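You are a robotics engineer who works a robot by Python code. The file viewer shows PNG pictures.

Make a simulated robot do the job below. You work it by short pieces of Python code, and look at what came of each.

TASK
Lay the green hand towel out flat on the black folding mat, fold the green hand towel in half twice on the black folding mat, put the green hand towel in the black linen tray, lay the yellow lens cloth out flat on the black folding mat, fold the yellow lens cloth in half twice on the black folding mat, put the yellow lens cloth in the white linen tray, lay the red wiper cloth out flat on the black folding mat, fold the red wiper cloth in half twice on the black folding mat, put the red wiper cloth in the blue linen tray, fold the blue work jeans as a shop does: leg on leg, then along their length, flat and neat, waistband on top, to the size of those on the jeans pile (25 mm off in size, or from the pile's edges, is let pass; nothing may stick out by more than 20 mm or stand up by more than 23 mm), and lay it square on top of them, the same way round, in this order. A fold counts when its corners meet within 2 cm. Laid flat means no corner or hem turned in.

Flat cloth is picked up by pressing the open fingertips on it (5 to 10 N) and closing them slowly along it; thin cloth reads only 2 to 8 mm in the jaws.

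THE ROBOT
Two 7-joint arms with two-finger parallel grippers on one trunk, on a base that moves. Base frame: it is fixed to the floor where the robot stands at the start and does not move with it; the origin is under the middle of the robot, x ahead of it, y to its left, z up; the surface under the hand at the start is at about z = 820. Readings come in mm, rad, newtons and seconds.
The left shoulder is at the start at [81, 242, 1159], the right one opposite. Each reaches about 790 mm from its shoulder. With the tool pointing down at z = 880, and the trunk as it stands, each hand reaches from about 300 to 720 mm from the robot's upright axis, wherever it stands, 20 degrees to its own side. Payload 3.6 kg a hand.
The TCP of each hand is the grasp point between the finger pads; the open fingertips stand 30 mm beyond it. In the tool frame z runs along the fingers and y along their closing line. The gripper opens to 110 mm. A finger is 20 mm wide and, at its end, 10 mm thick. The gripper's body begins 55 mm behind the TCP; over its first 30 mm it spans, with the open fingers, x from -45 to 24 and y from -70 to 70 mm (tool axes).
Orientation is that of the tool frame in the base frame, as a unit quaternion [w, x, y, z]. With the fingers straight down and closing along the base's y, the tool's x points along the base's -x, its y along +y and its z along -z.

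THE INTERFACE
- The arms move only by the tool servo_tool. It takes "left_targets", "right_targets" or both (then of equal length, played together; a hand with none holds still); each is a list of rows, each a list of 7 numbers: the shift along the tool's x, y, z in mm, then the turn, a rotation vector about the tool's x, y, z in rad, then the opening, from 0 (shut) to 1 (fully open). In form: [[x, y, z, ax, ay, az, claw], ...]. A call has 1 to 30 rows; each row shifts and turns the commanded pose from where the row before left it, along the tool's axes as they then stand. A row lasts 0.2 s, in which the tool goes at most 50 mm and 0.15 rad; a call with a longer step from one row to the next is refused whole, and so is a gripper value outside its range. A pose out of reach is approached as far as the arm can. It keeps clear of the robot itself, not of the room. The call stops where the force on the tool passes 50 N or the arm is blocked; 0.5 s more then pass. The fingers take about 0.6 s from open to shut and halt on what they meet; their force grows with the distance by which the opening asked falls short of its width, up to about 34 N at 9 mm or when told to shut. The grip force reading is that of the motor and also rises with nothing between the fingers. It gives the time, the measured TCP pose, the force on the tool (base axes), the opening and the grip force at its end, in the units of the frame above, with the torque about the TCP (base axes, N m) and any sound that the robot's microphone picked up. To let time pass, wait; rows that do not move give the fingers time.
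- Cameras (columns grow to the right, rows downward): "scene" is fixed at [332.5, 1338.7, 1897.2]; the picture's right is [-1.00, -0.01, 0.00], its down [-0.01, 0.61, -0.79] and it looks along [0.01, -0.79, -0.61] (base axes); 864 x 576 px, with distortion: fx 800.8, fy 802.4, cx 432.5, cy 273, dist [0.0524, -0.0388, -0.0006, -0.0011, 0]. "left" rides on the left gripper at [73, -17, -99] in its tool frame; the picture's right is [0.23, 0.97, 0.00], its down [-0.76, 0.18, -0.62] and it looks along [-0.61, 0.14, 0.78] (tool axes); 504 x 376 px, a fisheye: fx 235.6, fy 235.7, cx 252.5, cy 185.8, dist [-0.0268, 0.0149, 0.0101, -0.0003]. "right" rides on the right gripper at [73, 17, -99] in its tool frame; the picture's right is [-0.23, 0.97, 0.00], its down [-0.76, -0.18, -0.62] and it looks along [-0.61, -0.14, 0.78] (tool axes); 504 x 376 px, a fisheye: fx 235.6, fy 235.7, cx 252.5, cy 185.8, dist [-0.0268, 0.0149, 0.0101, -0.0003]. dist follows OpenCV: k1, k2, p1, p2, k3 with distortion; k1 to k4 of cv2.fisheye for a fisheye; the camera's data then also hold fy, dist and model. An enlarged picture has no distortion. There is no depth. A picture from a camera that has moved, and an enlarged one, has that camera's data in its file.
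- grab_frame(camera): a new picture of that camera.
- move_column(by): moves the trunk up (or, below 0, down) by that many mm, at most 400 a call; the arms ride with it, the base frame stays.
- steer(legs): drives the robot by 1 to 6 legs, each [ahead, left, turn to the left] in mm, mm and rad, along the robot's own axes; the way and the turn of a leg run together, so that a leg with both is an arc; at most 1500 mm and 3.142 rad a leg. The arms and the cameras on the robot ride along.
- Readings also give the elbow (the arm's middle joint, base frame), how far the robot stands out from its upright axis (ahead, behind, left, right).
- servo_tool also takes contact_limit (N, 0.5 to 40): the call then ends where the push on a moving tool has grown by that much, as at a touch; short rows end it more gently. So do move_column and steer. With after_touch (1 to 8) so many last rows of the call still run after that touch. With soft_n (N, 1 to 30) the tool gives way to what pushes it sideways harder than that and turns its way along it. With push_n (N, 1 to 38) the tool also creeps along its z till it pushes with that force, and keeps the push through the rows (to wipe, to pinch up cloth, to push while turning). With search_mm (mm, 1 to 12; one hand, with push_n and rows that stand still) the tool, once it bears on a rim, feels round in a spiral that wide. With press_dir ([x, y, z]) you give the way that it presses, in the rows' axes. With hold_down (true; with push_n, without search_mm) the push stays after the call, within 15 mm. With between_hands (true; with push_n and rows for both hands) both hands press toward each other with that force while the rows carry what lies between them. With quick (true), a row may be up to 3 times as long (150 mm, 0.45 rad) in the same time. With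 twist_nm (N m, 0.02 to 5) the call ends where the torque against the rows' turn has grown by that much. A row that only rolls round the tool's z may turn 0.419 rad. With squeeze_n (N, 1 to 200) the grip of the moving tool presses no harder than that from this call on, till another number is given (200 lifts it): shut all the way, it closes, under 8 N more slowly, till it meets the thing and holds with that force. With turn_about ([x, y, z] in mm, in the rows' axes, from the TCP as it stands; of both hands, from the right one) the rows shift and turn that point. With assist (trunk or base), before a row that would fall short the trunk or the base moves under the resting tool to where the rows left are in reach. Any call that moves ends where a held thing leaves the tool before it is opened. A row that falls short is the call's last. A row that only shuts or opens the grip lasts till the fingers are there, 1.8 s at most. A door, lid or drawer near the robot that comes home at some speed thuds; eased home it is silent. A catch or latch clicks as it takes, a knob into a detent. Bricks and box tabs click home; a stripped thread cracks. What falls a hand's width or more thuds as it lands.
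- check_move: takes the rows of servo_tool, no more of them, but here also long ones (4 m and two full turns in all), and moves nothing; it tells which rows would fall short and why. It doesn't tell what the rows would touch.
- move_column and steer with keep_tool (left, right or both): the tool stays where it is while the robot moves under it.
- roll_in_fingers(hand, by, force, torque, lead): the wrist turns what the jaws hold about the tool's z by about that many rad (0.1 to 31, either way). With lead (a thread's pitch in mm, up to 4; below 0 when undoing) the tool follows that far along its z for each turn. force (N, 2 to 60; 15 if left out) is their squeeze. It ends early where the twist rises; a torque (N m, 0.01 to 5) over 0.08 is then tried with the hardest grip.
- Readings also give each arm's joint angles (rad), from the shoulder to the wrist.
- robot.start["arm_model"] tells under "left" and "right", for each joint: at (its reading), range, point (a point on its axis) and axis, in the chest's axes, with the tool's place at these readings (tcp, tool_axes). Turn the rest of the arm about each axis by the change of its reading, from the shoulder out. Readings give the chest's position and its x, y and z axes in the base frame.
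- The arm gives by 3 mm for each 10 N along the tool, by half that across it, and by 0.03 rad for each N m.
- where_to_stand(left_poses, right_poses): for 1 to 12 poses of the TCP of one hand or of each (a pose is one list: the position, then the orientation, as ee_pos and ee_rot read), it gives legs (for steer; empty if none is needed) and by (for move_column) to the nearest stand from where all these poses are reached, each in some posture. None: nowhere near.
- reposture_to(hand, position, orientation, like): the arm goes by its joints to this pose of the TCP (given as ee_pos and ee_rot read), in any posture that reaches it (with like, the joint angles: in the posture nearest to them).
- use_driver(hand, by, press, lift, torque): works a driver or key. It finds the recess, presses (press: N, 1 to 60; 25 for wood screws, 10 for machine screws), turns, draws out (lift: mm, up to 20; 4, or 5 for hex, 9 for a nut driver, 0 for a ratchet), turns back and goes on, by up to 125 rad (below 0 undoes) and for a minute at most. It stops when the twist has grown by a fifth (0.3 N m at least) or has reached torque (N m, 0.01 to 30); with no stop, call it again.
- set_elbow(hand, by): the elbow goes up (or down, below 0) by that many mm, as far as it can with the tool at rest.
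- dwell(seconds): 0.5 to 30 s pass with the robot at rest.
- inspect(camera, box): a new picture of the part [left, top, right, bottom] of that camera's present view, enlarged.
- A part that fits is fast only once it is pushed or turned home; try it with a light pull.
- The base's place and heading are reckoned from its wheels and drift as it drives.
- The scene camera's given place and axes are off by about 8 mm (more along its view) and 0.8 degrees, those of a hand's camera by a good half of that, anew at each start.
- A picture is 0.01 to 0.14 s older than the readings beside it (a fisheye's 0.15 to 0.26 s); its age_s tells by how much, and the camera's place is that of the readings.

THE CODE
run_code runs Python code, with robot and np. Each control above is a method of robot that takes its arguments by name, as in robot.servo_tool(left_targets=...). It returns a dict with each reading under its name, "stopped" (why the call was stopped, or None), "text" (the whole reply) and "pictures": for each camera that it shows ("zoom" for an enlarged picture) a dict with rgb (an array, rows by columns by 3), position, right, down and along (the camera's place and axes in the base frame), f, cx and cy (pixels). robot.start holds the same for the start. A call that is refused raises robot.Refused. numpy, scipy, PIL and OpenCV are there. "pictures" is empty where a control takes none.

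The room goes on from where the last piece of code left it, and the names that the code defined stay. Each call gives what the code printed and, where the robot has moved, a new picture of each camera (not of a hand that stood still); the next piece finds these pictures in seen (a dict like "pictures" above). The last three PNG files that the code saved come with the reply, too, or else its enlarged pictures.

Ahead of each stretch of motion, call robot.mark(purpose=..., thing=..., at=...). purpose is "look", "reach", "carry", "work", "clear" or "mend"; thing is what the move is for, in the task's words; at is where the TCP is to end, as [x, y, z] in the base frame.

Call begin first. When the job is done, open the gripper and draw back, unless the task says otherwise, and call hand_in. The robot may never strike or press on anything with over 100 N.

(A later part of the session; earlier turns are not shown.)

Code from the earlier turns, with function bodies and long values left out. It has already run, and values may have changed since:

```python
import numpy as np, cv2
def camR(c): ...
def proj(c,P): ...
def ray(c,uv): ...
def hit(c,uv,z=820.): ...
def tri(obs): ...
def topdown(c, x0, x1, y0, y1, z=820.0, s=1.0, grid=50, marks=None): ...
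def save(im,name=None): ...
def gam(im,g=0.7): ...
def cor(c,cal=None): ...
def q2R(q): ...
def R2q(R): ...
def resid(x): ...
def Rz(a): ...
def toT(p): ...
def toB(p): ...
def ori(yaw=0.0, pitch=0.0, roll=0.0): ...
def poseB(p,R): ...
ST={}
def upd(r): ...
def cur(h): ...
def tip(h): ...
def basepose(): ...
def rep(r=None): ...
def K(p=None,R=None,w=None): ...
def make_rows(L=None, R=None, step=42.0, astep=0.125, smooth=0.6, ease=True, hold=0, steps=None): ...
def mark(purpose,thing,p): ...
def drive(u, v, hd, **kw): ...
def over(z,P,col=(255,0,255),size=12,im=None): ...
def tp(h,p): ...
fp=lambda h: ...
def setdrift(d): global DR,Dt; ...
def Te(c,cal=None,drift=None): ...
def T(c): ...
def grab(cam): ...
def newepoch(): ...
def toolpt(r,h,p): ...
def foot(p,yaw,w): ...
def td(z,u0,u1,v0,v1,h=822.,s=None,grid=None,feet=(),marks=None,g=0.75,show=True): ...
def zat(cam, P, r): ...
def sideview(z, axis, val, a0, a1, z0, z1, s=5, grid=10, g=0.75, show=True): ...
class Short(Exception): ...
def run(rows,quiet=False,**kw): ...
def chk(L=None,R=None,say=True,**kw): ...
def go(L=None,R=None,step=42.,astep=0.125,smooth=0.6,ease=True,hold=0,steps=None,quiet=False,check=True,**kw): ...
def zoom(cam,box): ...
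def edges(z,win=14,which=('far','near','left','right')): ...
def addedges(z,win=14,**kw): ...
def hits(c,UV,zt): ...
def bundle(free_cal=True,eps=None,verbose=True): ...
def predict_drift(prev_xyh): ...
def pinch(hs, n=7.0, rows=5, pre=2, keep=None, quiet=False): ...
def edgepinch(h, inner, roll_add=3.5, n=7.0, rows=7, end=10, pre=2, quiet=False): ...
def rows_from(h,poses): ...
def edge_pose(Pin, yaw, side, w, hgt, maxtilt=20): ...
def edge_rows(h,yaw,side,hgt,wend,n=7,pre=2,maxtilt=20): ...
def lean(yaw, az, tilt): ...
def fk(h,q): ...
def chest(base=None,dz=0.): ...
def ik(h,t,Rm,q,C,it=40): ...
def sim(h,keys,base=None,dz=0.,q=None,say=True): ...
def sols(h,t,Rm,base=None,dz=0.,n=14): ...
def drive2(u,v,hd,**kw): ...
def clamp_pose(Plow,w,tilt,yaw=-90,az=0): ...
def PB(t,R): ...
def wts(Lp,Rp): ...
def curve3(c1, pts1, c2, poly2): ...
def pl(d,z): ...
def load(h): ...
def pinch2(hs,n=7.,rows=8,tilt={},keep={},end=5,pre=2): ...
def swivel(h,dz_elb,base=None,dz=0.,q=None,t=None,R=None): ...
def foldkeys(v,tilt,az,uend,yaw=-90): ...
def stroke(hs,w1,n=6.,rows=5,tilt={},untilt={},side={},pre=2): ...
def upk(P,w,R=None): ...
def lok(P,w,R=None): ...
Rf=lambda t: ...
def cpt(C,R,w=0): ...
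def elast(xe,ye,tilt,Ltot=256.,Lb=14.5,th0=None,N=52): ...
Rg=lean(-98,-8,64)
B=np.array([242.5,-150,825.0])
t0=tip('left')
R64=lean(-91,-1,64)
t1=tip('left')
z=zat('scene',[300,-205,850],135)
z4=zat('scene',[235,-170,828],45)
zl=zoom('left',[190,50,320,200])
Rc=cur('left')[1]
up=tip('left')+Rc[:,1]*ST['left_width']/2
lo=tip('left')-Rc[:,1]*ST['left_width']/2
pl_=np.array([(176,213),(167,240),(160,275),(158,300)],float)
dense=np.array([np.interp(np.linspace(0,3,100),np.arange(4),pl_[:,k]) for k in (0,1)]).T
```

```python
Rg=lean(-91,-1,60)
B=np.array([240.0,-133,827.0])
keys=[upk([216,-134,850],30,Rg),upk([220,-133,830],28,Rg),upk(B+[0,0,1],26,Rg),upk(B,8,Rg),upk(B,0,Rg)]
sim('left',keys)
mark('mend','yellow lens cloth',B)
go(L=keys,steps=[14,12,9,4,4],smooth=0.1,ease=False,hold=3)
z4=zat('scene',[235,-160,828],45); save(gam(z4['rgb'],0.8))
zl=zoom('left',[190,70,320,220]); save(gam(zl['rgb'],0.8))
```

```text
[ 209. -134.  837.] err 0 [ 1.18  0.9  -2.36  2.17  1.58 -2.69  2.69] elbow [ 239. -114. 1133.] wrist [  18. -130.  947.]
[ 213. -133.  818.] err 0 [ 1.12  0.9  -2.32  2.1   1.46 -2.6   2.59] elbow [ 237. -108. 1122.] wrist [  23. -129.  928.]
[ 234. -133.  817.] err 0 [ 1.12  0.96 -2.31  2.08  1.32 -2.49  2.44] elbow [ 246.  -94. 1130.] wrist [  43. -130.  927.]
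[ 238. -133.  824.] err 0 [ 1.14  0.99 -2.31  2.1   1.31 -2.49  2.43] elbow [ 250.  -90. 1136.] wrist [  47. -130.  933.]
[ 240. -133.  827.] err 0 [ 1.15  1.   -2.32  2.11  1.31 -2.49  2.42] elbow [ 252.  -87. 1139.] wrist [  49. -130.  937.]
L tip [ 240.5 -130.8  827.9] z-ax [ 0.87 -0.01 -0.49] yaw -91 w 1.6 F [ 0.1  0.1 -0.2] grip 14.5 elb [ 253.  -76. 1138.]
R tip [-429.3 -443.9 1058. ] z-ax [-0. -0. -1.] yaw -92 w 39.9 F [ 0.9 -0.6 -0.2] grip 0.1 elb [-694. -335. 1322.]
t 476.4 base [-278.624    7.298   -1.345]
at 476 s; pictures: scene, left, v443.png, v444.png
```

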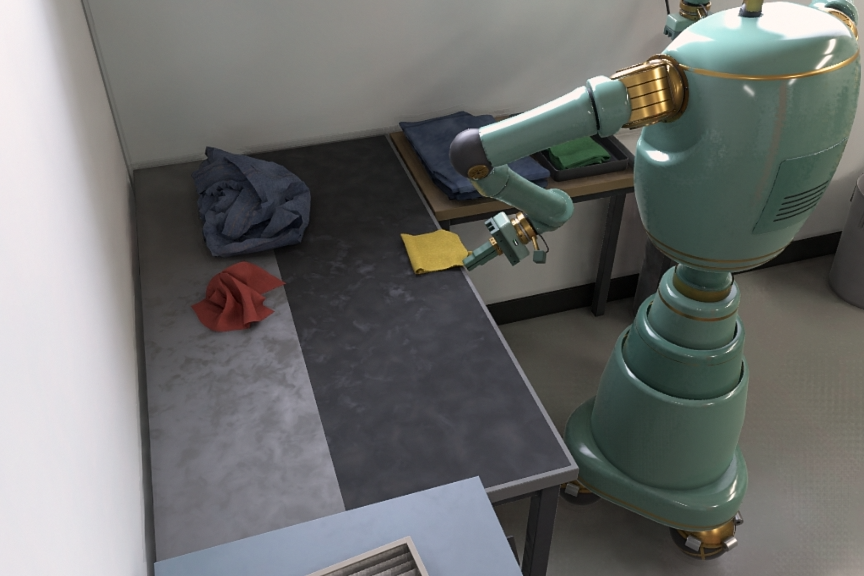

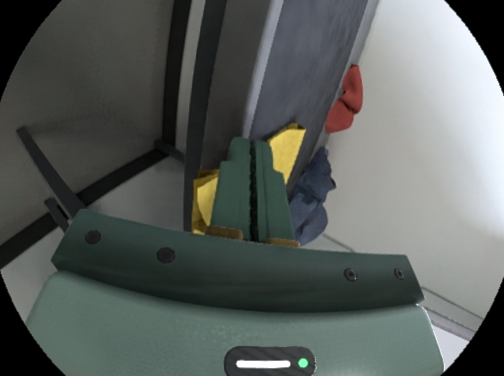

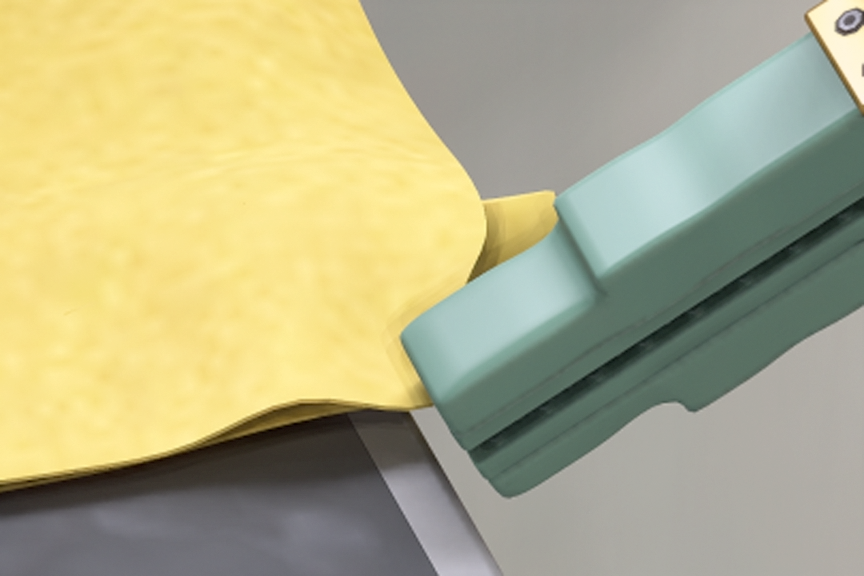

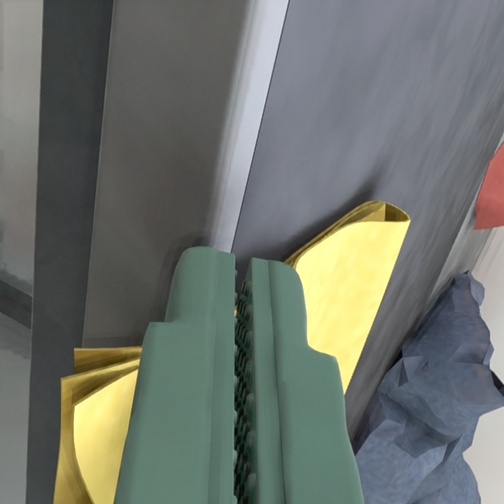

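```python
mark('mend','yellow lens cloth',[226,-141,830])
go(L=[K([241,-133,845],Rg,0),K([233,-139,858],lean(-88,2,60),0),K([227,-141,838],lean(-87,3,62),0)],step=8,smooth=.3)
z=zat('scene',[300,-205,850],135); td(z,180,400,-310,-100,h=826,grid=10)
z4=zat('scene',[235,-160,828],45); save(gam(z4['rgb'],0.8))
zl=zoom('left',[170,70,320,240]); save(gam(zl['rgb'],0.8))
```

```text
L tip [ 226.9 -144.1  837.2] z-ax [ 0.88  0.04 -0.47] yaw -87 w 1.6 F [ 0.5  0.  -0.8] grip 14.8 elb [ 244.  -98. 1130.]
R tip [-429.4 -444.1 1057.9] z-ax [-0. -0. -1.] yaw -92 w 39.9 F [ 0.1  0.3 -0.5] grip 0.1 elb [-694. -335. 1322.]
t 478.5 base [-278.624    7.298   -1.345]
at 478 s; pictures: scene, left, v445.png, v446.png, v447.png
```

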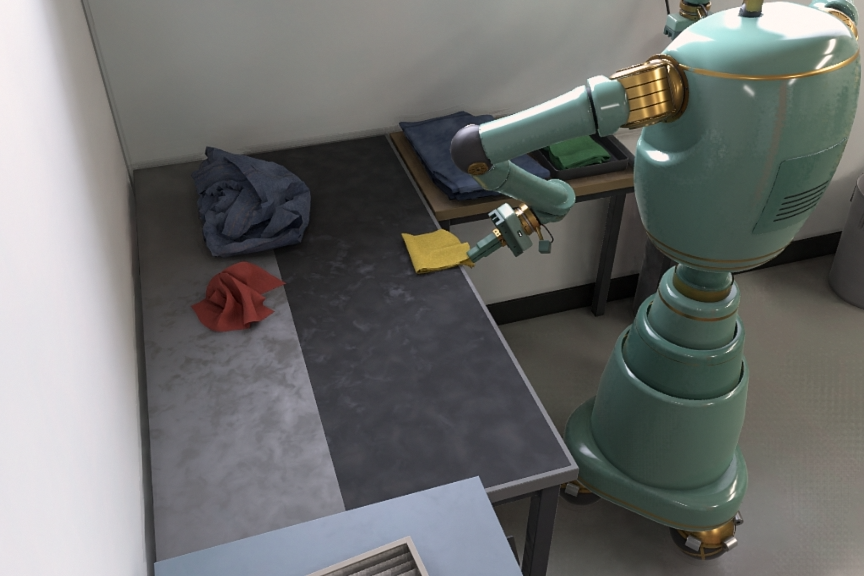

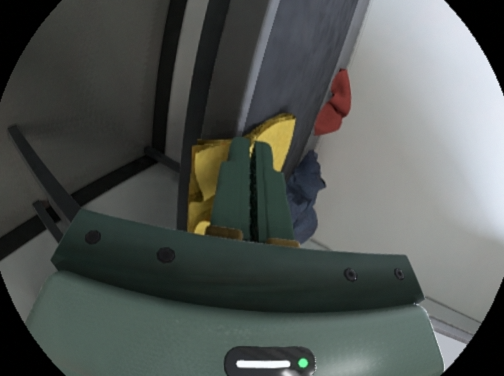

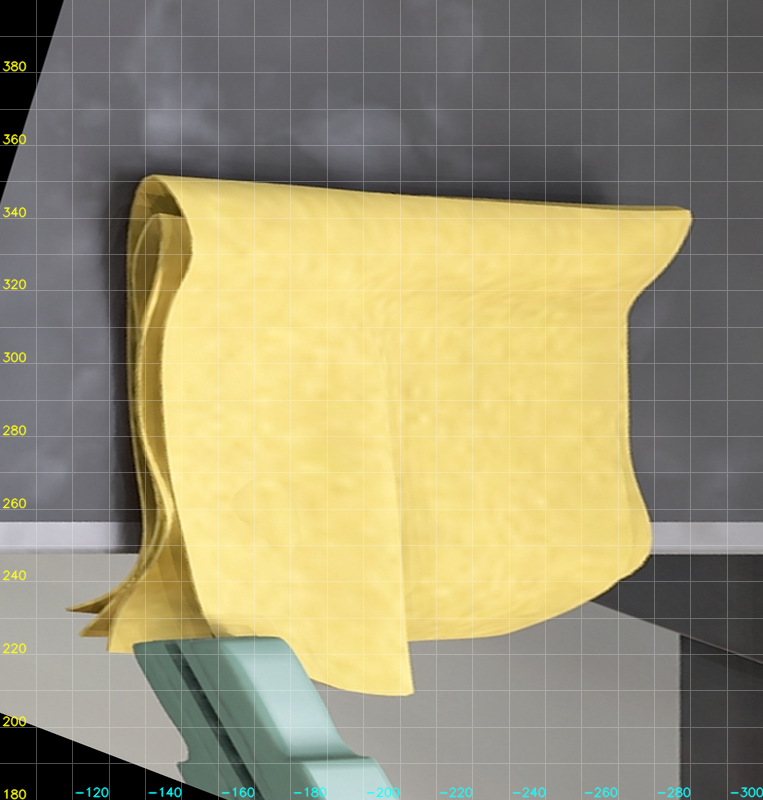

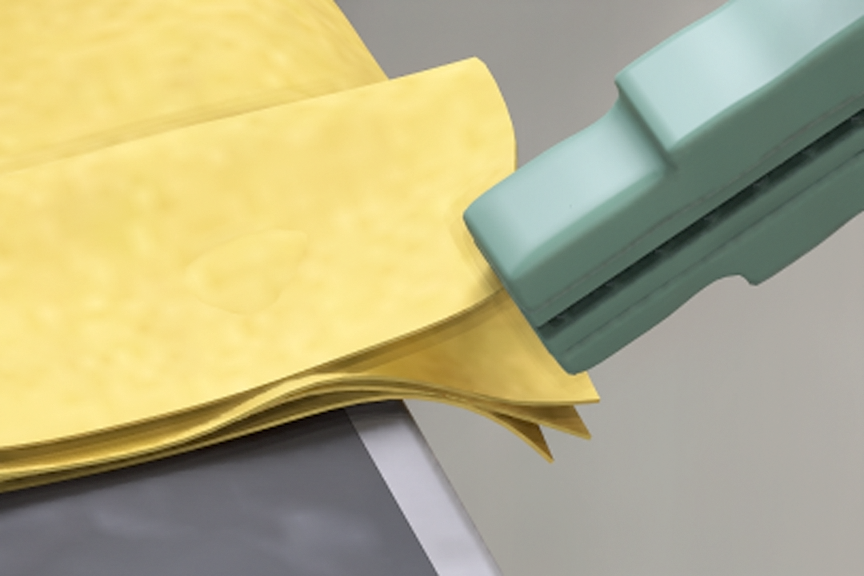

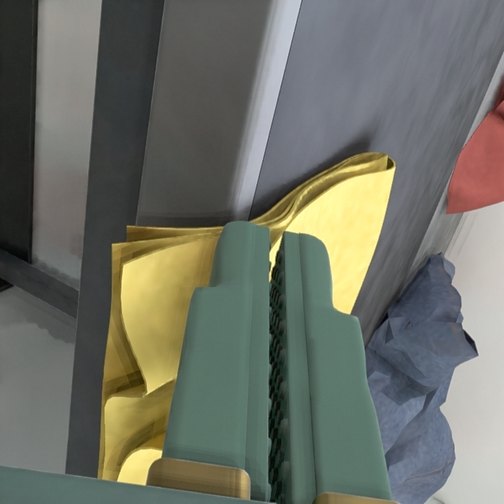

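```python
t0=tip('left'); Rc=cur('left')[1]
go(L=[K(t0+[-2,5.5,-8],Rc,0)],step=5,ease=False,quiet=True)
t1=tip('left'); print(t1)
mark('clear','yellow lens cloth',[215,-130,860])
go(L=[K(t1+[0,0,-1],Rc,14),K(t1+[-4,14,0],Rc,22),K(t1+[-6,16,40],lean(-87,3,50),36)],steps=[3,10,25],smooth=.15,ease=False)
z=zat('scene',[300,-205,850],135); td(z,180,400,-310,-100,h=826,grid=10)
z4=zat('scene',[235,-160,828],45); save(gam(z4['rgb'],0.8))
zl=zoom('left',[170,90,320,260]); save(gam(zl['rgb'],0.8))
```

```text
[ 225.8645 -137.053   830.0687]
L tip [ 220.  -121.5  868.9] z-ax [ 0.76  0.04 -0.64] yaw -87 w 35.6 F [ 0.6 -0.6  0.2] grip 0.0 elb [ 273.  -38. 1172.]
R tip [-429.5 -443.8 1057.8] z-ax [-0.  0. -1.] yaw -92 w 39.9 F [ 0.4  1.  -0.6] grip 0.1 elb [-694. -335. 1322.]
t 480.8 base [-278.624    7.298   -1.347]
at 481 s; pictures: scene, left, v448.png, v449.png, v450.png
```

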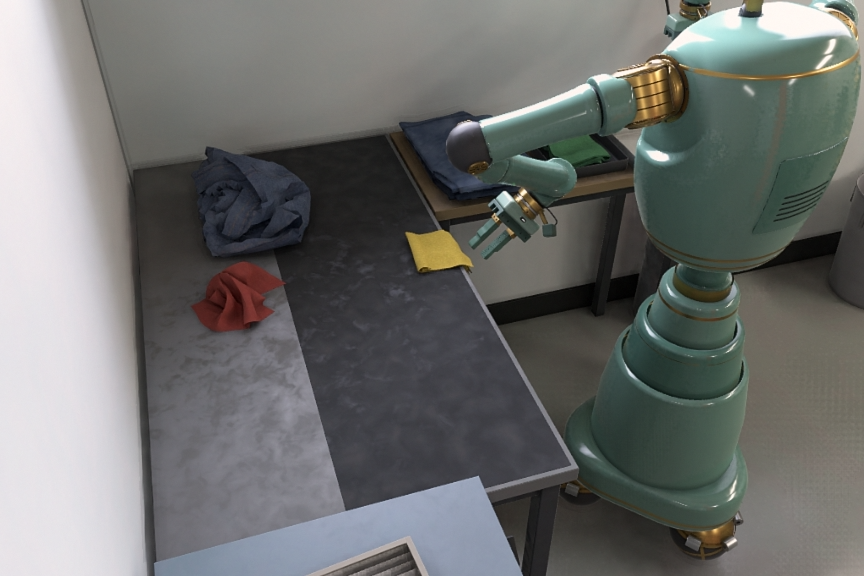

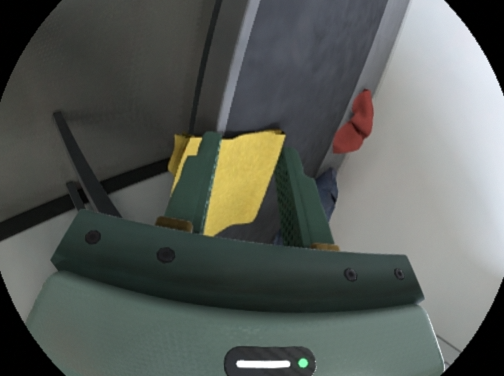

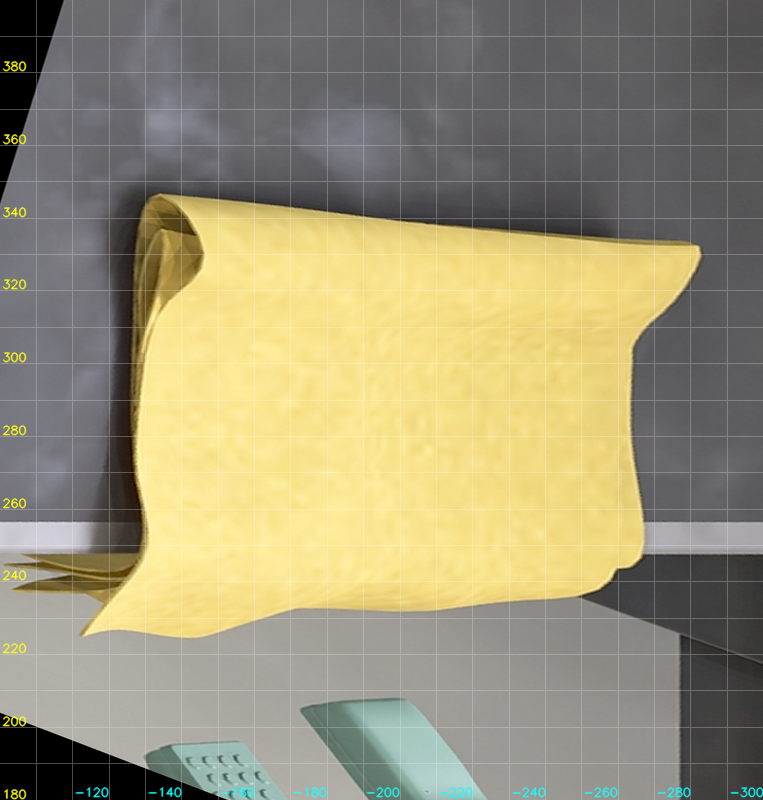

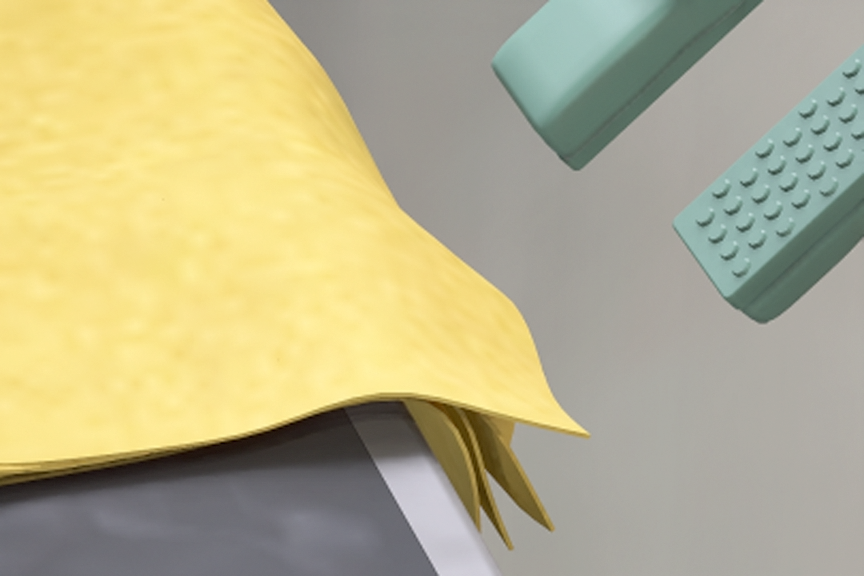

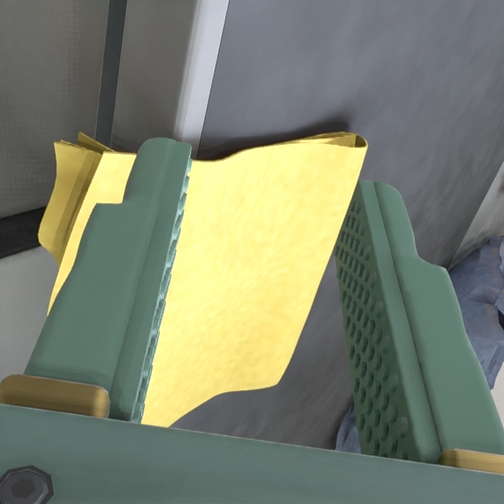

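```python
Pc=np.array([288.,-205,829]); Rp=ori(-108)
mark('work','yellow lens cloth',[364,-165,826])
go(L=[K([255,-175,872],lean(-98,0,25),40),K(Pc+[0,0,18],lean(-107,0,3),40),K(Pc+[0,0,-1],Rp,40)],steps=[35,28,14],quiet=True)
t0=tip('left'); Rc=cur('left')[1]
N=12; poses=[(t0,Rc,40)]*4
for s in np.arange(1,N+1)/N:
    e=0.5-0.5*np.cos(np.pi*s); a=np.clip((s-.2)/.8,0,1); a=0.5-0.5*np.cos(np.pi*a)
    poses.append((t0+np.array([78*e,40*a,0]),Rz(np.radians(50*a))@Rc,40))
rows=rows_from('left',poses); print(np.abs(np.array(rows)[:,3:6]).max())
r=run({'left_targets':rows},push_n=4)
t1=tip('left')
go(L=[K(t1+[0,0,28],None,40)],step=16,ease=False)
z=zat('scene',[350,-175,835],140); save(gam(z['rgb']))
td(z,240,480,-290,-50,h=826,grid=10)
z4=zat('scene',[270,-190,826],35); save(gam(z4['rgb'],0.8))
```

```text
0.1414615462852682
L tip [ 365.8 -166.   823.2] z-ax [-0.    0.01 -1.  ] yaw -58 w 39.5 F [-0.7  0.7  3.7] grip 0.1 elb [ 285.   39. 1224.]
R tip [-429.7 -443.8 1057.9] z-ax [-0.  0. -1.] yaw -92 w 39.9 F [0.2 0.7 0.2] grip 0.0 elb [-694. -335. 1322.]
t 486.9 base [-278.624    7.298   -1.345]
L tip [ 364.8 -164.5  850.4] z-ax [-0.    0.01 -1.  ] yaw -58 w 39.7 F [-0.1  0.8 -0.3] grip 0.1 elb [ 281.   59. 1233.]
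R tip [-429.4 -443.8 1058.1] z-ax [-0.  0. -1.] yaw -92 w 39.9 F [-0.  -1.   0.2] grip 0.1 elb [-694. -335. 1322.]
t 487.7 base [-278.624    7.298   -1.345]
at 488 s; pictures: scene, left, v451.png, v452.png, v453.png
```

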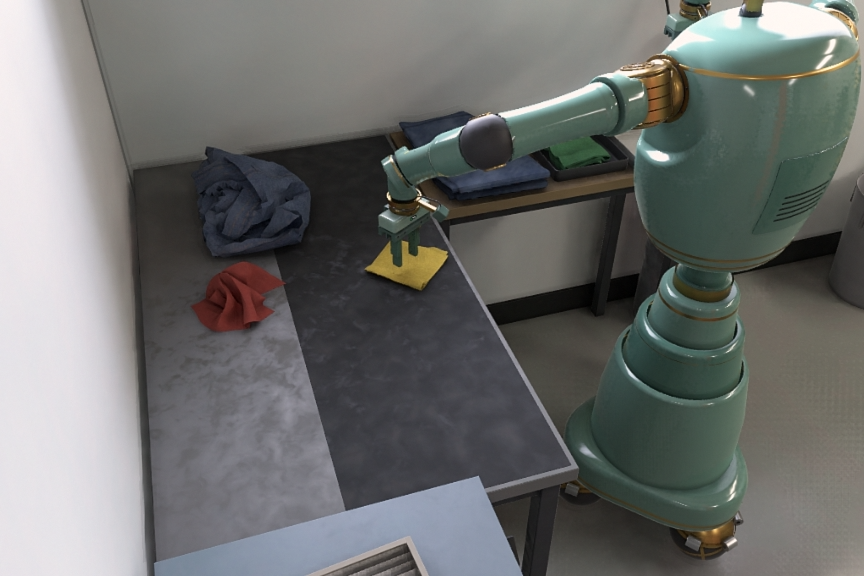

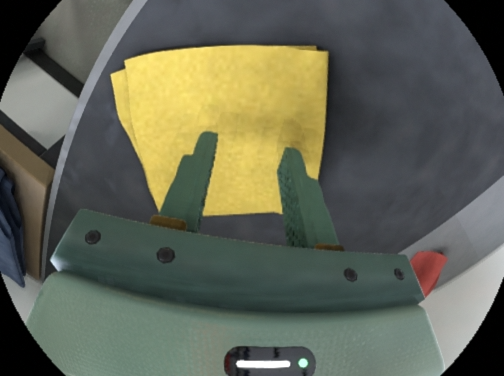

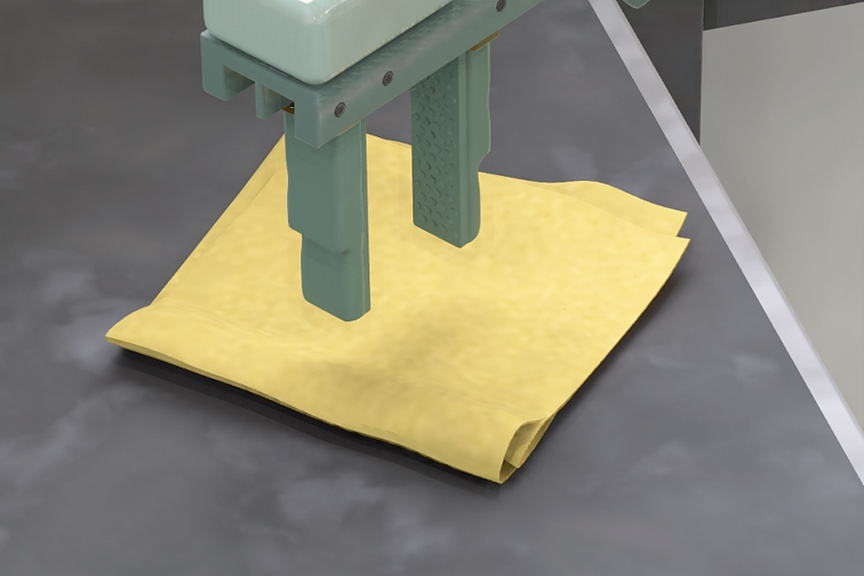

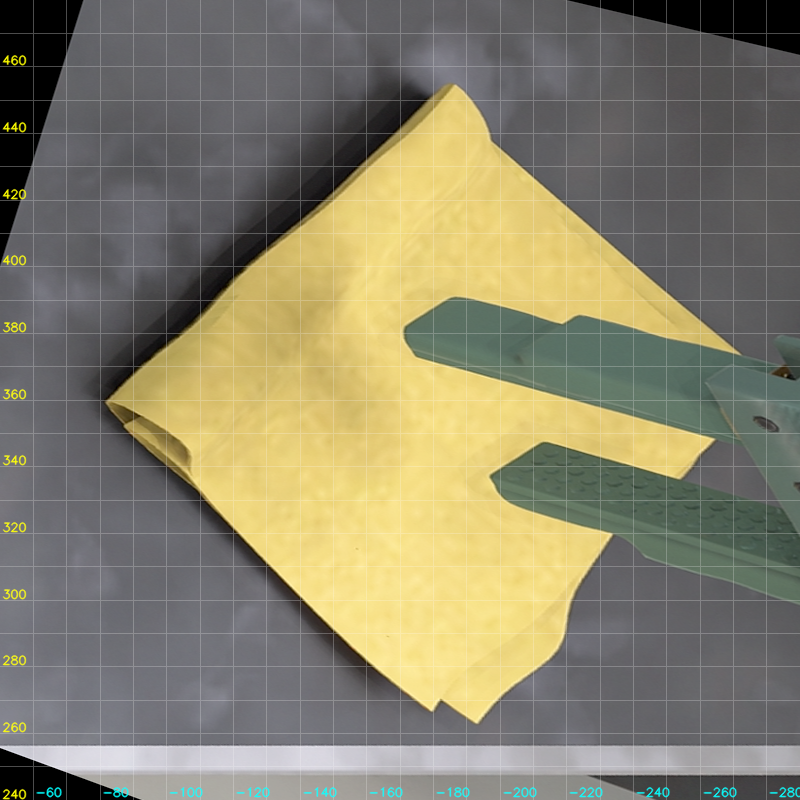

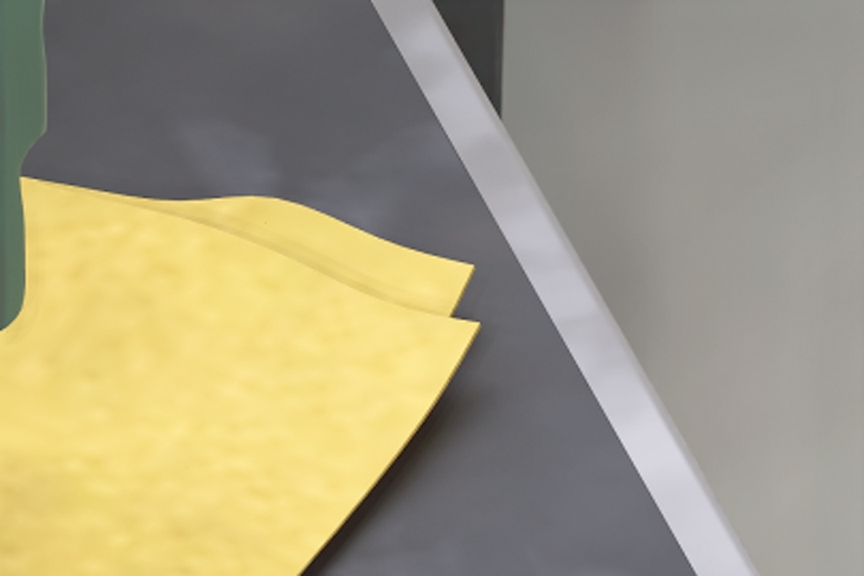

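```python
zl=zoom('left',[95,35,175,115]); save(gam(zl['rgb'],0.6))
zl2=zoom('left',[90,20,350,240]); td(zl2,240,480,-290,-50,h=826,grid=10)
z5=zat('scene',[272,-182,824],18); save(gam(z5['rgb'],0.5))
```

```text
at 488 s; pictures: v454.png, v455.png, v456.png
```

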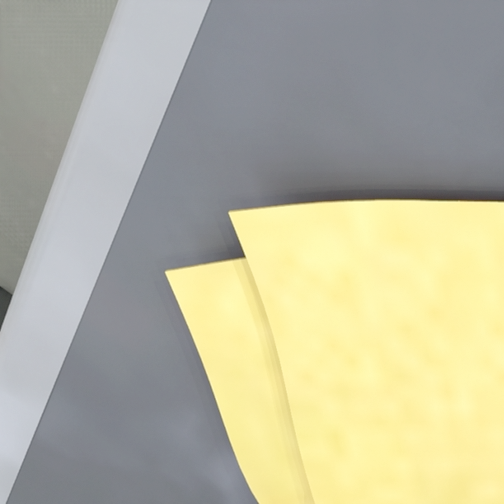

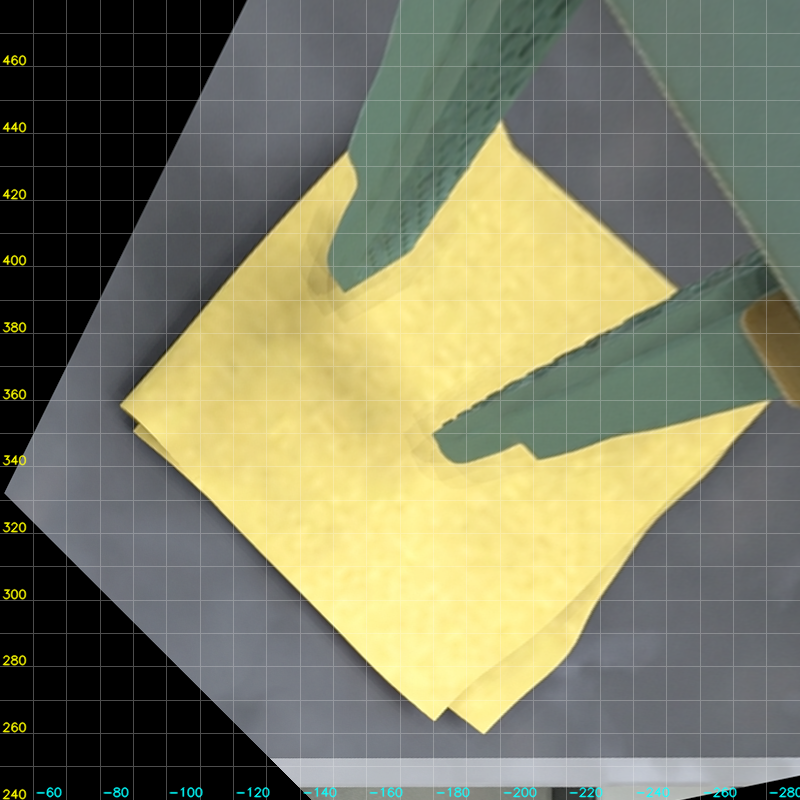

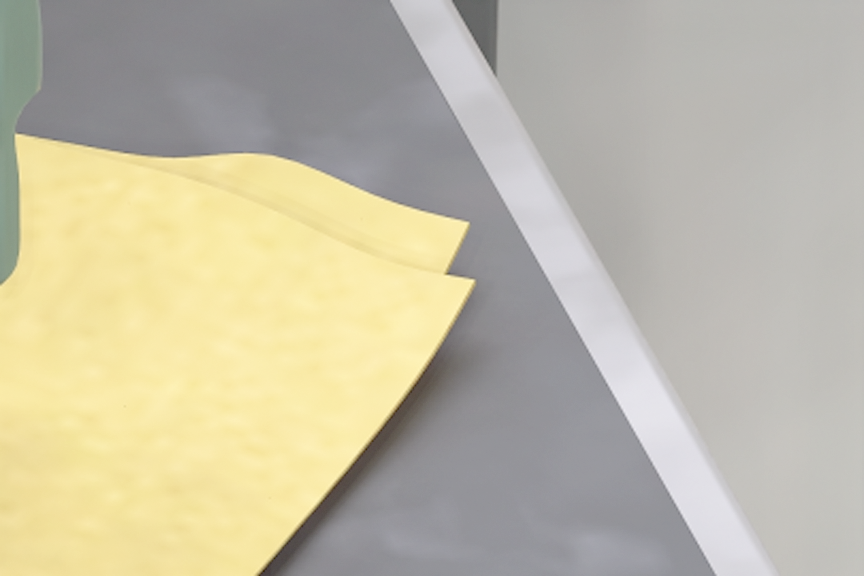

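```python
zr=grab('right'); save(gam(zr['rgb']))
td(zr,-800,-80,-800,-250,h=855,grid=50)
zs=grab('scene')
Rr=lean(-92,-20,14)
sim('right',[K([-640,-350,1010],Rr)])
Ra=lean(-225,-135,45)
sim('left',[K([225,-190,830],lean(-90,0,55)),K([250,-200,1000],lean(-95,-5,50)),K([100,-400,1090],lean(-150,-60,45)),K([-250,-520,1090],lean(-200,-110,45)),K([-480,-530,1030],Ra),K([-350,-400,850],Ra)])
```

```text
[-640. -350. 1010.] err 4 [ 0.8   2.08 -1.1   2.3  -1.57  1.05 -2.97] elbow [-791.  -96. 1357.] wrist [-689. -332. 1223.]
[ 225. -190.  830.] err 0 [ 1.1   0.99 -2.05  2.06  1.32 -2.43  2.18] elbow [ 250.  -91. 1135.] wrist [  45. -190.  956.]
[ 250. -200. 1000.] err 52 [ 1.52  1.32 -1.92  2.33  1.62 -2.51  1.79] elbow [ 286.  -28. 1225.] wrist [ 100. -226. 1125.]
[ 100. -400. 1090.] err 64 [ 1.85  1.03 -1.79  2.33  1.41 -1.84  0.67] elbow [ 262. -118. 1278.] wrist [  25. -282. 1248.]
[-250. -520. 1090.] err 14 [ 1.71  0.21 -1.63  1.82  1.26 -1.36  0.03] elbow [  80. -290. 1262.] wrist [-197. -374. 1246.]
[-480. -530. 1030.] err 10 [ 1.51 -0.37 -1.61  1.08  1.26 -0.96 -0.68] elbow [-101. -293. 1189.] wrist [-361. -419. 1185.]
[-350. -400.  850.] err 0 [ 1.15  0.09 -1.87  1.71  0.56 -0.98 -0.21] elbow [  36. -256. 1088.] wrist [-240. -290. 1006.]
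at 488 s; pictures: v457.png, v458.png
```

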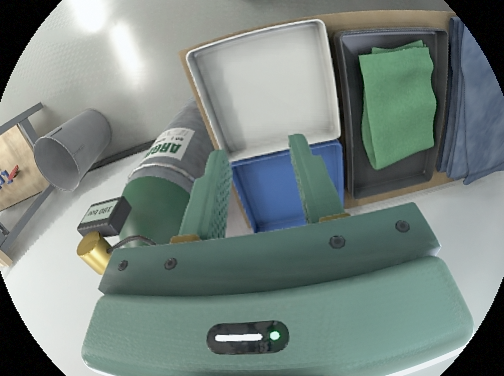

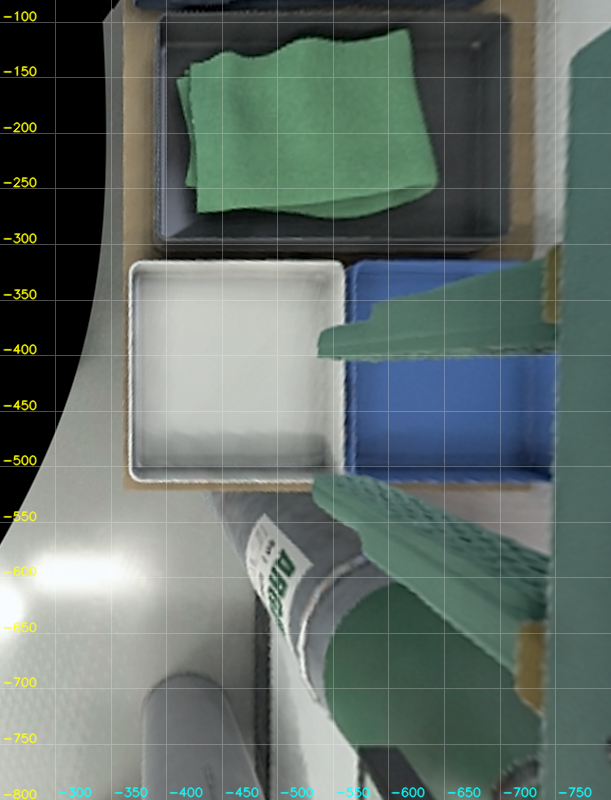

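```python
Rr=lean(-95,-30,16)
for p in ([-630,-370,1000],[-620,-380,1010],[-610,-390,1000]):
    sim('right',[K(p,Rr)])
mark('clear','white linen tray',[-620,-380,1005])
go(R=[K([-620,-380,1005],Rr,40)],step=40)
zr=grab('right'); save(gam(zr['rgb']))
```

```text
[-630. -370. 1000.] err 0 [ 1.77  1.96 -1.79  2.28 -1.98  1.5  -2.96] elbow [-808.  -80. 1234.] wrist [-683. -340. 1212.]
[-620. -380. 1010.] err 0 [ 1.81  1.92 -1.78  2.28 -1.98  1.54 -2.93] elbow [-809.  -95. 1232.] wrist [-673. -350. 1222.]
[-610. -390. 1000.] err 0 [ 2.14  1.91 -2.08  2.27 -2.1   1.64 -2.94] elbow [-806. -108. 1201.] wrist [-662. -360. 1212.]
L tip [ 364.4 -164.8  849.1] z-ax [-0.    0.01 -1.  ] yaw -58 w 39.7 F [0.2 0.7 0.1] grip 0.0 elb [ 281.   56. 1238.]
R tip [-618.7 -380.  1004. ] z-ax [ 0.24 -0.14 -0.96] yaw -94 w 39.9 F [-0.5 -0.5  0.2] grip 0.0 elb [-806.  -91. 1199.]
t 489.6 base [-278.624    7.298   -1.345]
at 490 s; pictures: scene, right, v459.png
```

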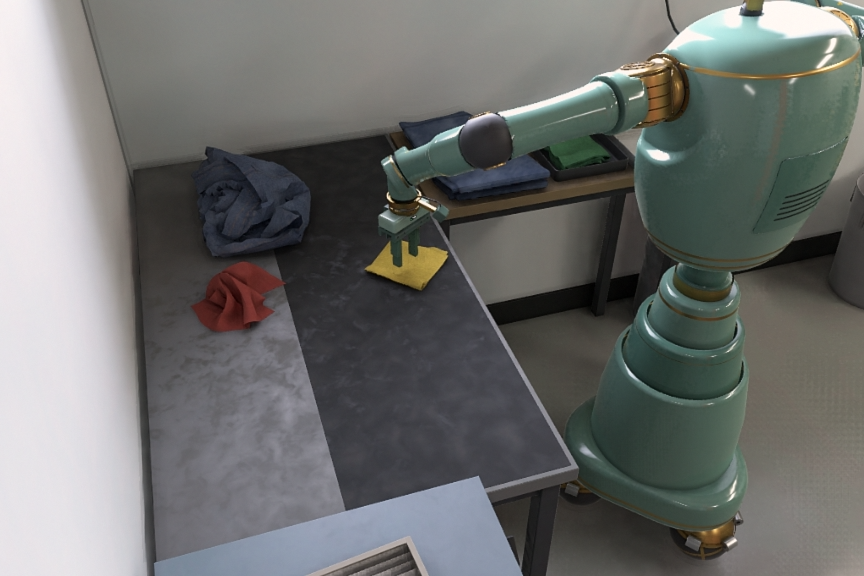

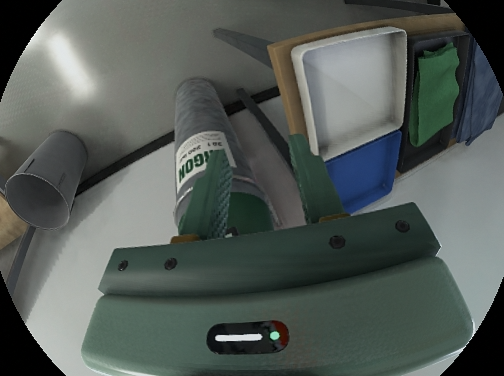

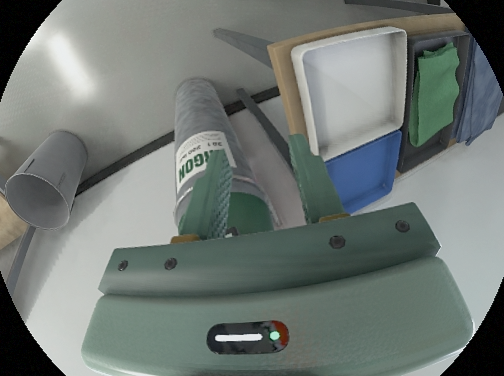

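```python
t0=tip('left'); Rc=cur('left')[1]
mark('reach','yellow lens cloth',[240,-187,820])
go(L=[K([t0[0],t0[1],826.5],None,40)],step=14,ease=False,quiet=True)
t0=tip('left'); Rc=cur('left')[1]
poses=[(t0,Rc,40)]*3+[(t0+np.array([-46,0,0])*(0.5-0.5*np.cos(np.pi*s)),Rc,40) for s in np.arange(1,7)/6]
r=run({'left_targets':rows_from('left',poses)},push_n=4,quiet=True)
t0=tip('left'); R55=lean(-90,0,55)
keys=[K(t0+[0,0,25],None,42),K([250,-182,885],lean(-78,0,28),46),upk([205,-187,868],50,lean(-90,0,52)),upk([207,-187,842],50,R55)]
go(L=keys,steps=[22,35,30,18],smooth=.4)
z4=zat('scene',[235,-187,822],45); save(gam(z4['rgb'],0.8))
zl=zoom('left',[180,70,320,230]); save(gam(zl['rgb'],0.8))
```

```text
L tip [ 193.6 -185.9  819.9] z-ax [ 0.82 -0.   -0.57] yaw -90 w 50.5 F [-0.3  0.1  0. ] grip 0.0 elb [ 235. -107. 1116.]
R tip [-618.8 -380.  1003.9] z-ax [ 0.24 -0.14 -0.96] yaw -94 w 39.9 F [-0.7 -0.5  0.7] grip 0.1 elb [-808.  -94. 1201.]
t 495.7 base [-278.624    7.298   -1.345]
at 496 s; pictures: scene, left, v460.png, v461.png
```

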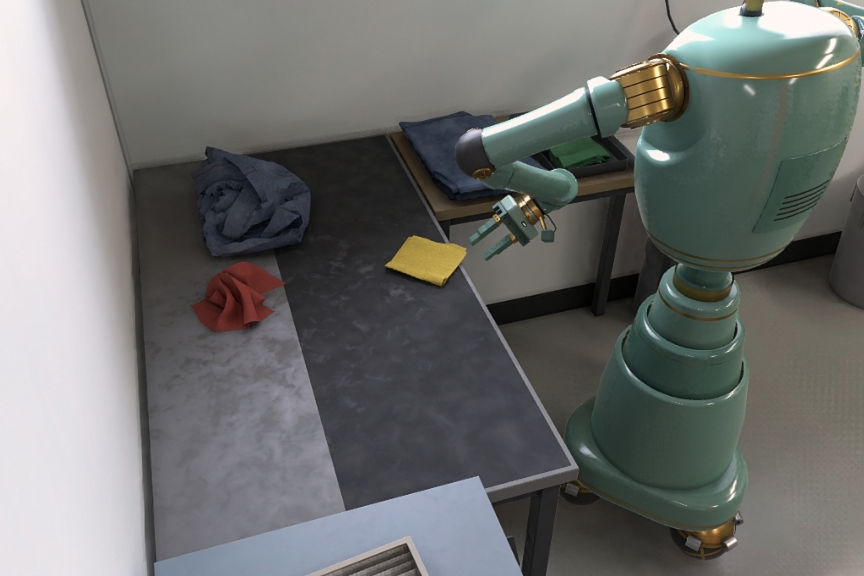

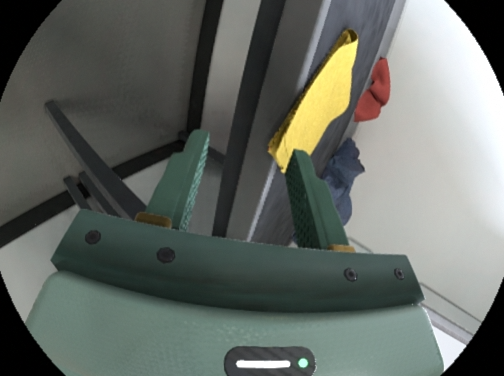

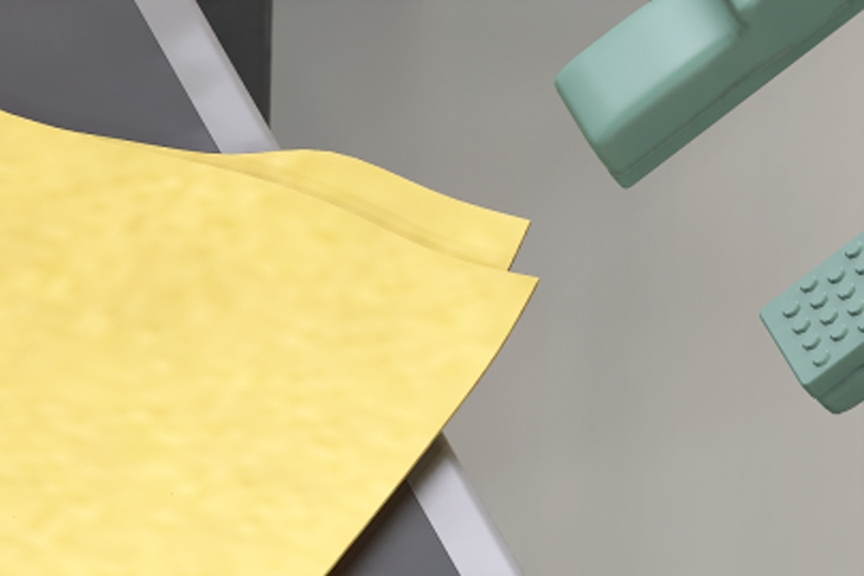

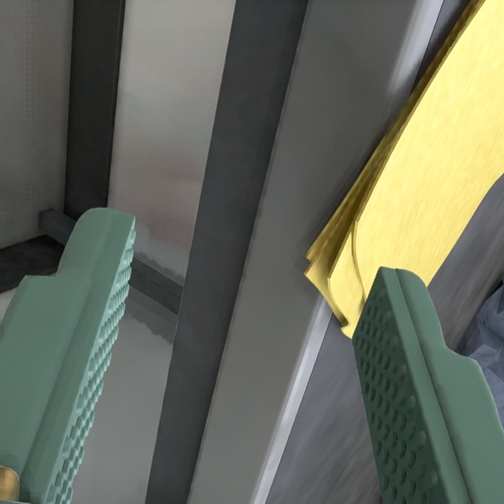

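```python
zl=zoom('left',[258,125,300,180]); save(gam(zl['rgb'],0.8))
print(hit(T(z4),(529,220),826).round(1),hit(T(z4),(539,278),829).round(1))
```

```text
[ 218.3 -192.8  826. ] [ 223.2 -175.1  829. ]
at 496 s; pictures: v462.png
```

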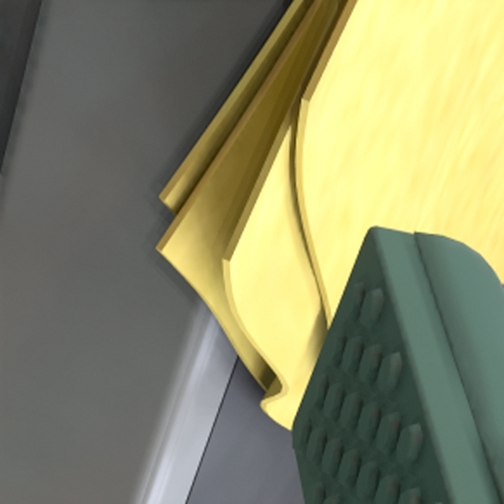

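```python
for n,a,b in [('L3',(529,220),(226,260)),('L4',(539,278),(303,100))]:
    P,rr=tri([(T(z4),a),(T(zl),b)]); print(n,P.round(1),np.round(rr,1))
for zz in (812,814,816,818,820): print(zz,'L1',hit(T(zl),(160,198),zz).round(1),'L2',hit(T(zl),(157,248),zz).round(1), proj(T(z4),hit(T(zl),(157,248),zz)).round(0), proj(T(z4),hit(T(zl),(160,198),zz)).round(0))
print(T(zl)['position'])
```

```text
L3 [ 218.8 -192.   828.6] [1.6 1.6]
L4 [ 222.7 -177.4  829.1] [1.5 1.5]
812 L1 [ 242.  -203.7  812. ] L2 [ 245.2 -210.9  812. ] [314. 259.] [350. 282.]
814 L1 [ 237.4 -201.1  814. ] L2 [ 240.5 -208.1  814. ] [350. 253.] [385. 276.]
816 L1 [ 232.8 -198.5  816. ] L2 [ 235.8 -205.3  816. ] [387. 247.] [421. 270.]
818 L1 [ 228.2 -195.9  818. ] L2 [ 231.1 -202.5  818. ] [423. 241.] [457. 263.]
820 L1 [ 223.6 -193.4  820. ] L2 [ 226.4 -199.7  820. ] [460. 235.] [493. 257.]
[  81.4993 -113.8627  881.4702]
at 496 s; pictures: none, as the robot has not moved
```

```python
zm=zoom('left',[262,60,342,180]); save(gam(zm['rgb'],0.7))
print([hit(T(zl),p,821).round(1) for p in [(237,362),(187,503)]])
zn=zoom('left',[280,85,320,135]); save(gam(zn['rgb'],0.6))
```

```text
[array([ 256.1, -225.4,  821. ]), array([ 256.2, -246.4,  821. ])]
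at 496 s; pictures: v463.png, v464.png
```

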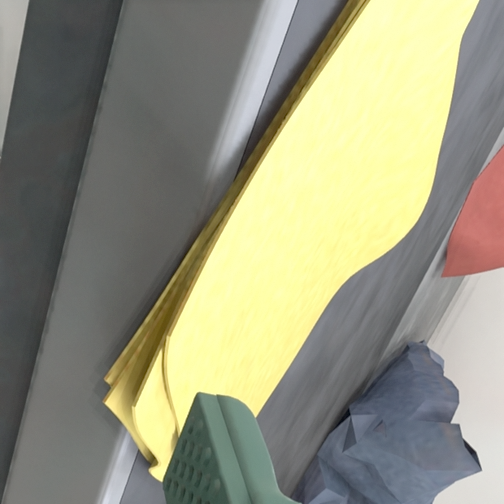

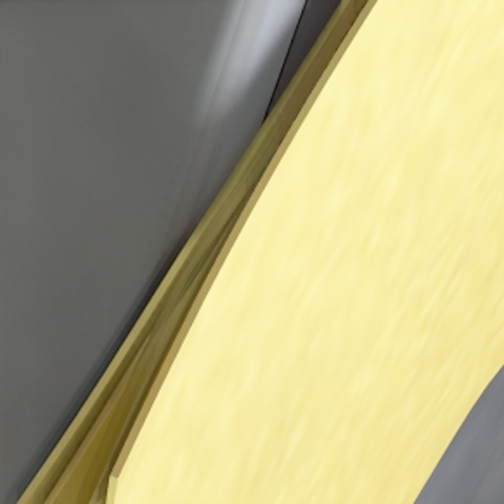

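```python
for zz in (821,822,823): print(zz,'mat edge',hit(T(zn),(305,0),zz).round(1),'L1 side at mat edge',hit(T(zn),(266,120),zz).round(1),hit(T(zn),(343,0),zz).round(1),hit(T(zm),(345,0),zz).round(1))
print('L4 side',[hit(T(z4),p,827).round(1) for p in [(445,428),(410,478),(330,572)]],[hit(T(zn),p,828).round(1) for p in [(375,0),(262,190),(200,310)]])
```

```text
821 mat edge [ 255.  -145.5  821. ] L1 side at mat edge [ 255.9 -156.   821. ] [ 264.9 -146.2  821. ] [ 282.7 -122.9  821. ]
822 mat edge [ 252.1 -145.   822. ] L1 side at mat edge [ 253.1 -155.3  822. ] [ 261.8 -145.7  822. ] [ 279.4 -122.7  822. ]
823 mat edge [ 249.2 -144.5  823. ] L1 side at mat edge [ 250.2 -154.6  823. ] [ 258.8 -145.1  823. ] [ 276.1 -122.6  823. ]
L4 side [array([ 247.3, -147.8,  827. ]), array([ 256. , -138.2,  827. ]), array([ 274.1, -121. ,  827. ])] [array([ 251.7, -143. ,  828. ]), array([ 240.8, -157.5,  828. ]), array([ 236.2, -167.3,  828. ])]
at 496 s; pictures: none, as the robot has not moved
```

```python
for az in (51,35,-39):
    Rg=lean(-90+az,az,58); print(az)
    sim('left',[upk([215,-195,835],26,Rg),upk([232,-166,831],0,Rg),K([245,-150,895],Rg),K([222,-180,832],Rg)])
```

```text
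51
[ 211. -200.  824.] err 0 [ 1.17  0.75 -1.89  1.47  2.16 -2.48  2.53] elbow [ 210. -157. 1127.] wrist [  93. -345.  941.]
[ 232. -166.  831.] err 0 [ 1.16  0.88 -1.89  1.59  2.11 -2.46  2.53] elbow [ 233. -127. 1137.] wrist [ 115. -311.  948.]
[ 245. -150.  895.] err 0 [ 1.36  1.03 -2.    1.82  2.29 -2.59  2.67] elbow [ 259. -105. 1186.] wrist [ 128. -295. 1012.]
[ 222. -180.  832.] err 0 [ 1.17  0.83 -1.89  1.56  2.15 -2.49  2.56] elbow [ 225. -139. 1134.] wrist [ 105. -325.  949.]
35
[ 209. -199.  824.] err 0 [ 1.15  0.78 -1.93  1.66  1.99 -2.53  2.52] elbow [ 214. -148. 1124.] wrist [  57. -306.  941.]
[ 232. -166.  831.] err 0 [ 1.13  0.9  -1.93  1.76  1.93 -2.51  2.51] elbow [ 236. -117. 1134.] wrist [  79. -273.  948.]
[ 245. -150.  895.] err 0 [ 1.34  1.05 -2.04  1.99  2.12 -2.66  2.65] elbow [ 261.  -96. 1183.] wrist [  92. -257. 1012.]
[ 222. -180.  832.] err 0 [ 1.14  0.86 -1.92  1.73  1.98 -2.54  2.54] elbow [ 229. -129. 1131.] wrist [  69. -287.  949.]
-39
[ 210. -191.  824.] err 0 [ 1.19  1.05 -2.53  2.16  0.45 -2.13  1.83] elbow [ 261.  -71. 1154.] wrist [ 65. -73. 941.]
[ 232. -166.  831.] err 0 [ 1.17  1.19 -2.53  2.18  0.28 -2.03  1.74] elbow [ 273.  -33. 1169.] wrist [ 87. -49. 948.]
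[ 245. -150.  895.] err 19 [ 1.29  1.48 -2.54  2.33  0.06 -1.85  1.47] elbow [ 282.   45. 1213.] wrist [107. -33. 996.]
[ 222. -180.  832.] err 0 [ 1.14  1.16 -2.46  2.19  0.32 -2.05  1.72] elbow [ 271.  -38. 1162.] wrist [ 77. -63. 949.]
at 496 s; pictures: none, as the robot has not moved
```

```python
Rg=lean(-41,49,58); dd=np.array([np.cos(np.radians(49)),np.sin(np.radians(49)),0]); nn=np.array([-dd[1],dd[0],0])
L4=np.array([222.7,-177.4,829.])
B=L4+18*dd+4.5*nn+[0,0,4]
mark('mend','yellow lens cloth',B)
go(L=[upk(B+14*nn-12*dd+[0,0,4],34,lean(-55,35,57)),upk(B+10*nn+[0,0,3],28,Rg)],steps=[20,10],smooth=.3)
z4=zat('scene',[232,-175,826],35); save(gam(z4['rgb'],0.8))
zl=zoom('left',[215,105,305,215]); save(gam(zl['rgb'],0.8))
```

```text
L tip [ 218.3 -160.4  825.7] z-ax [ 0.55  0.65 -0.53] yaw -41 w 28.5 F [ 0.7 -0.2  0.4] grip 0.1 elb [ 228. -138. 1140.]
R tip [-618.7 -380.2 1003.9] z-ax [ 0.24 -0.14 -0.96] yaw -94 w 39.9 F [0.2 0.6 0.4] grip 0.1 elb [-808.  -92. 1200.]
t 498.1 base [-278.624    7.298   -1.345]
at 498 s; pictures: scene, left, v465.png, v466.png
```

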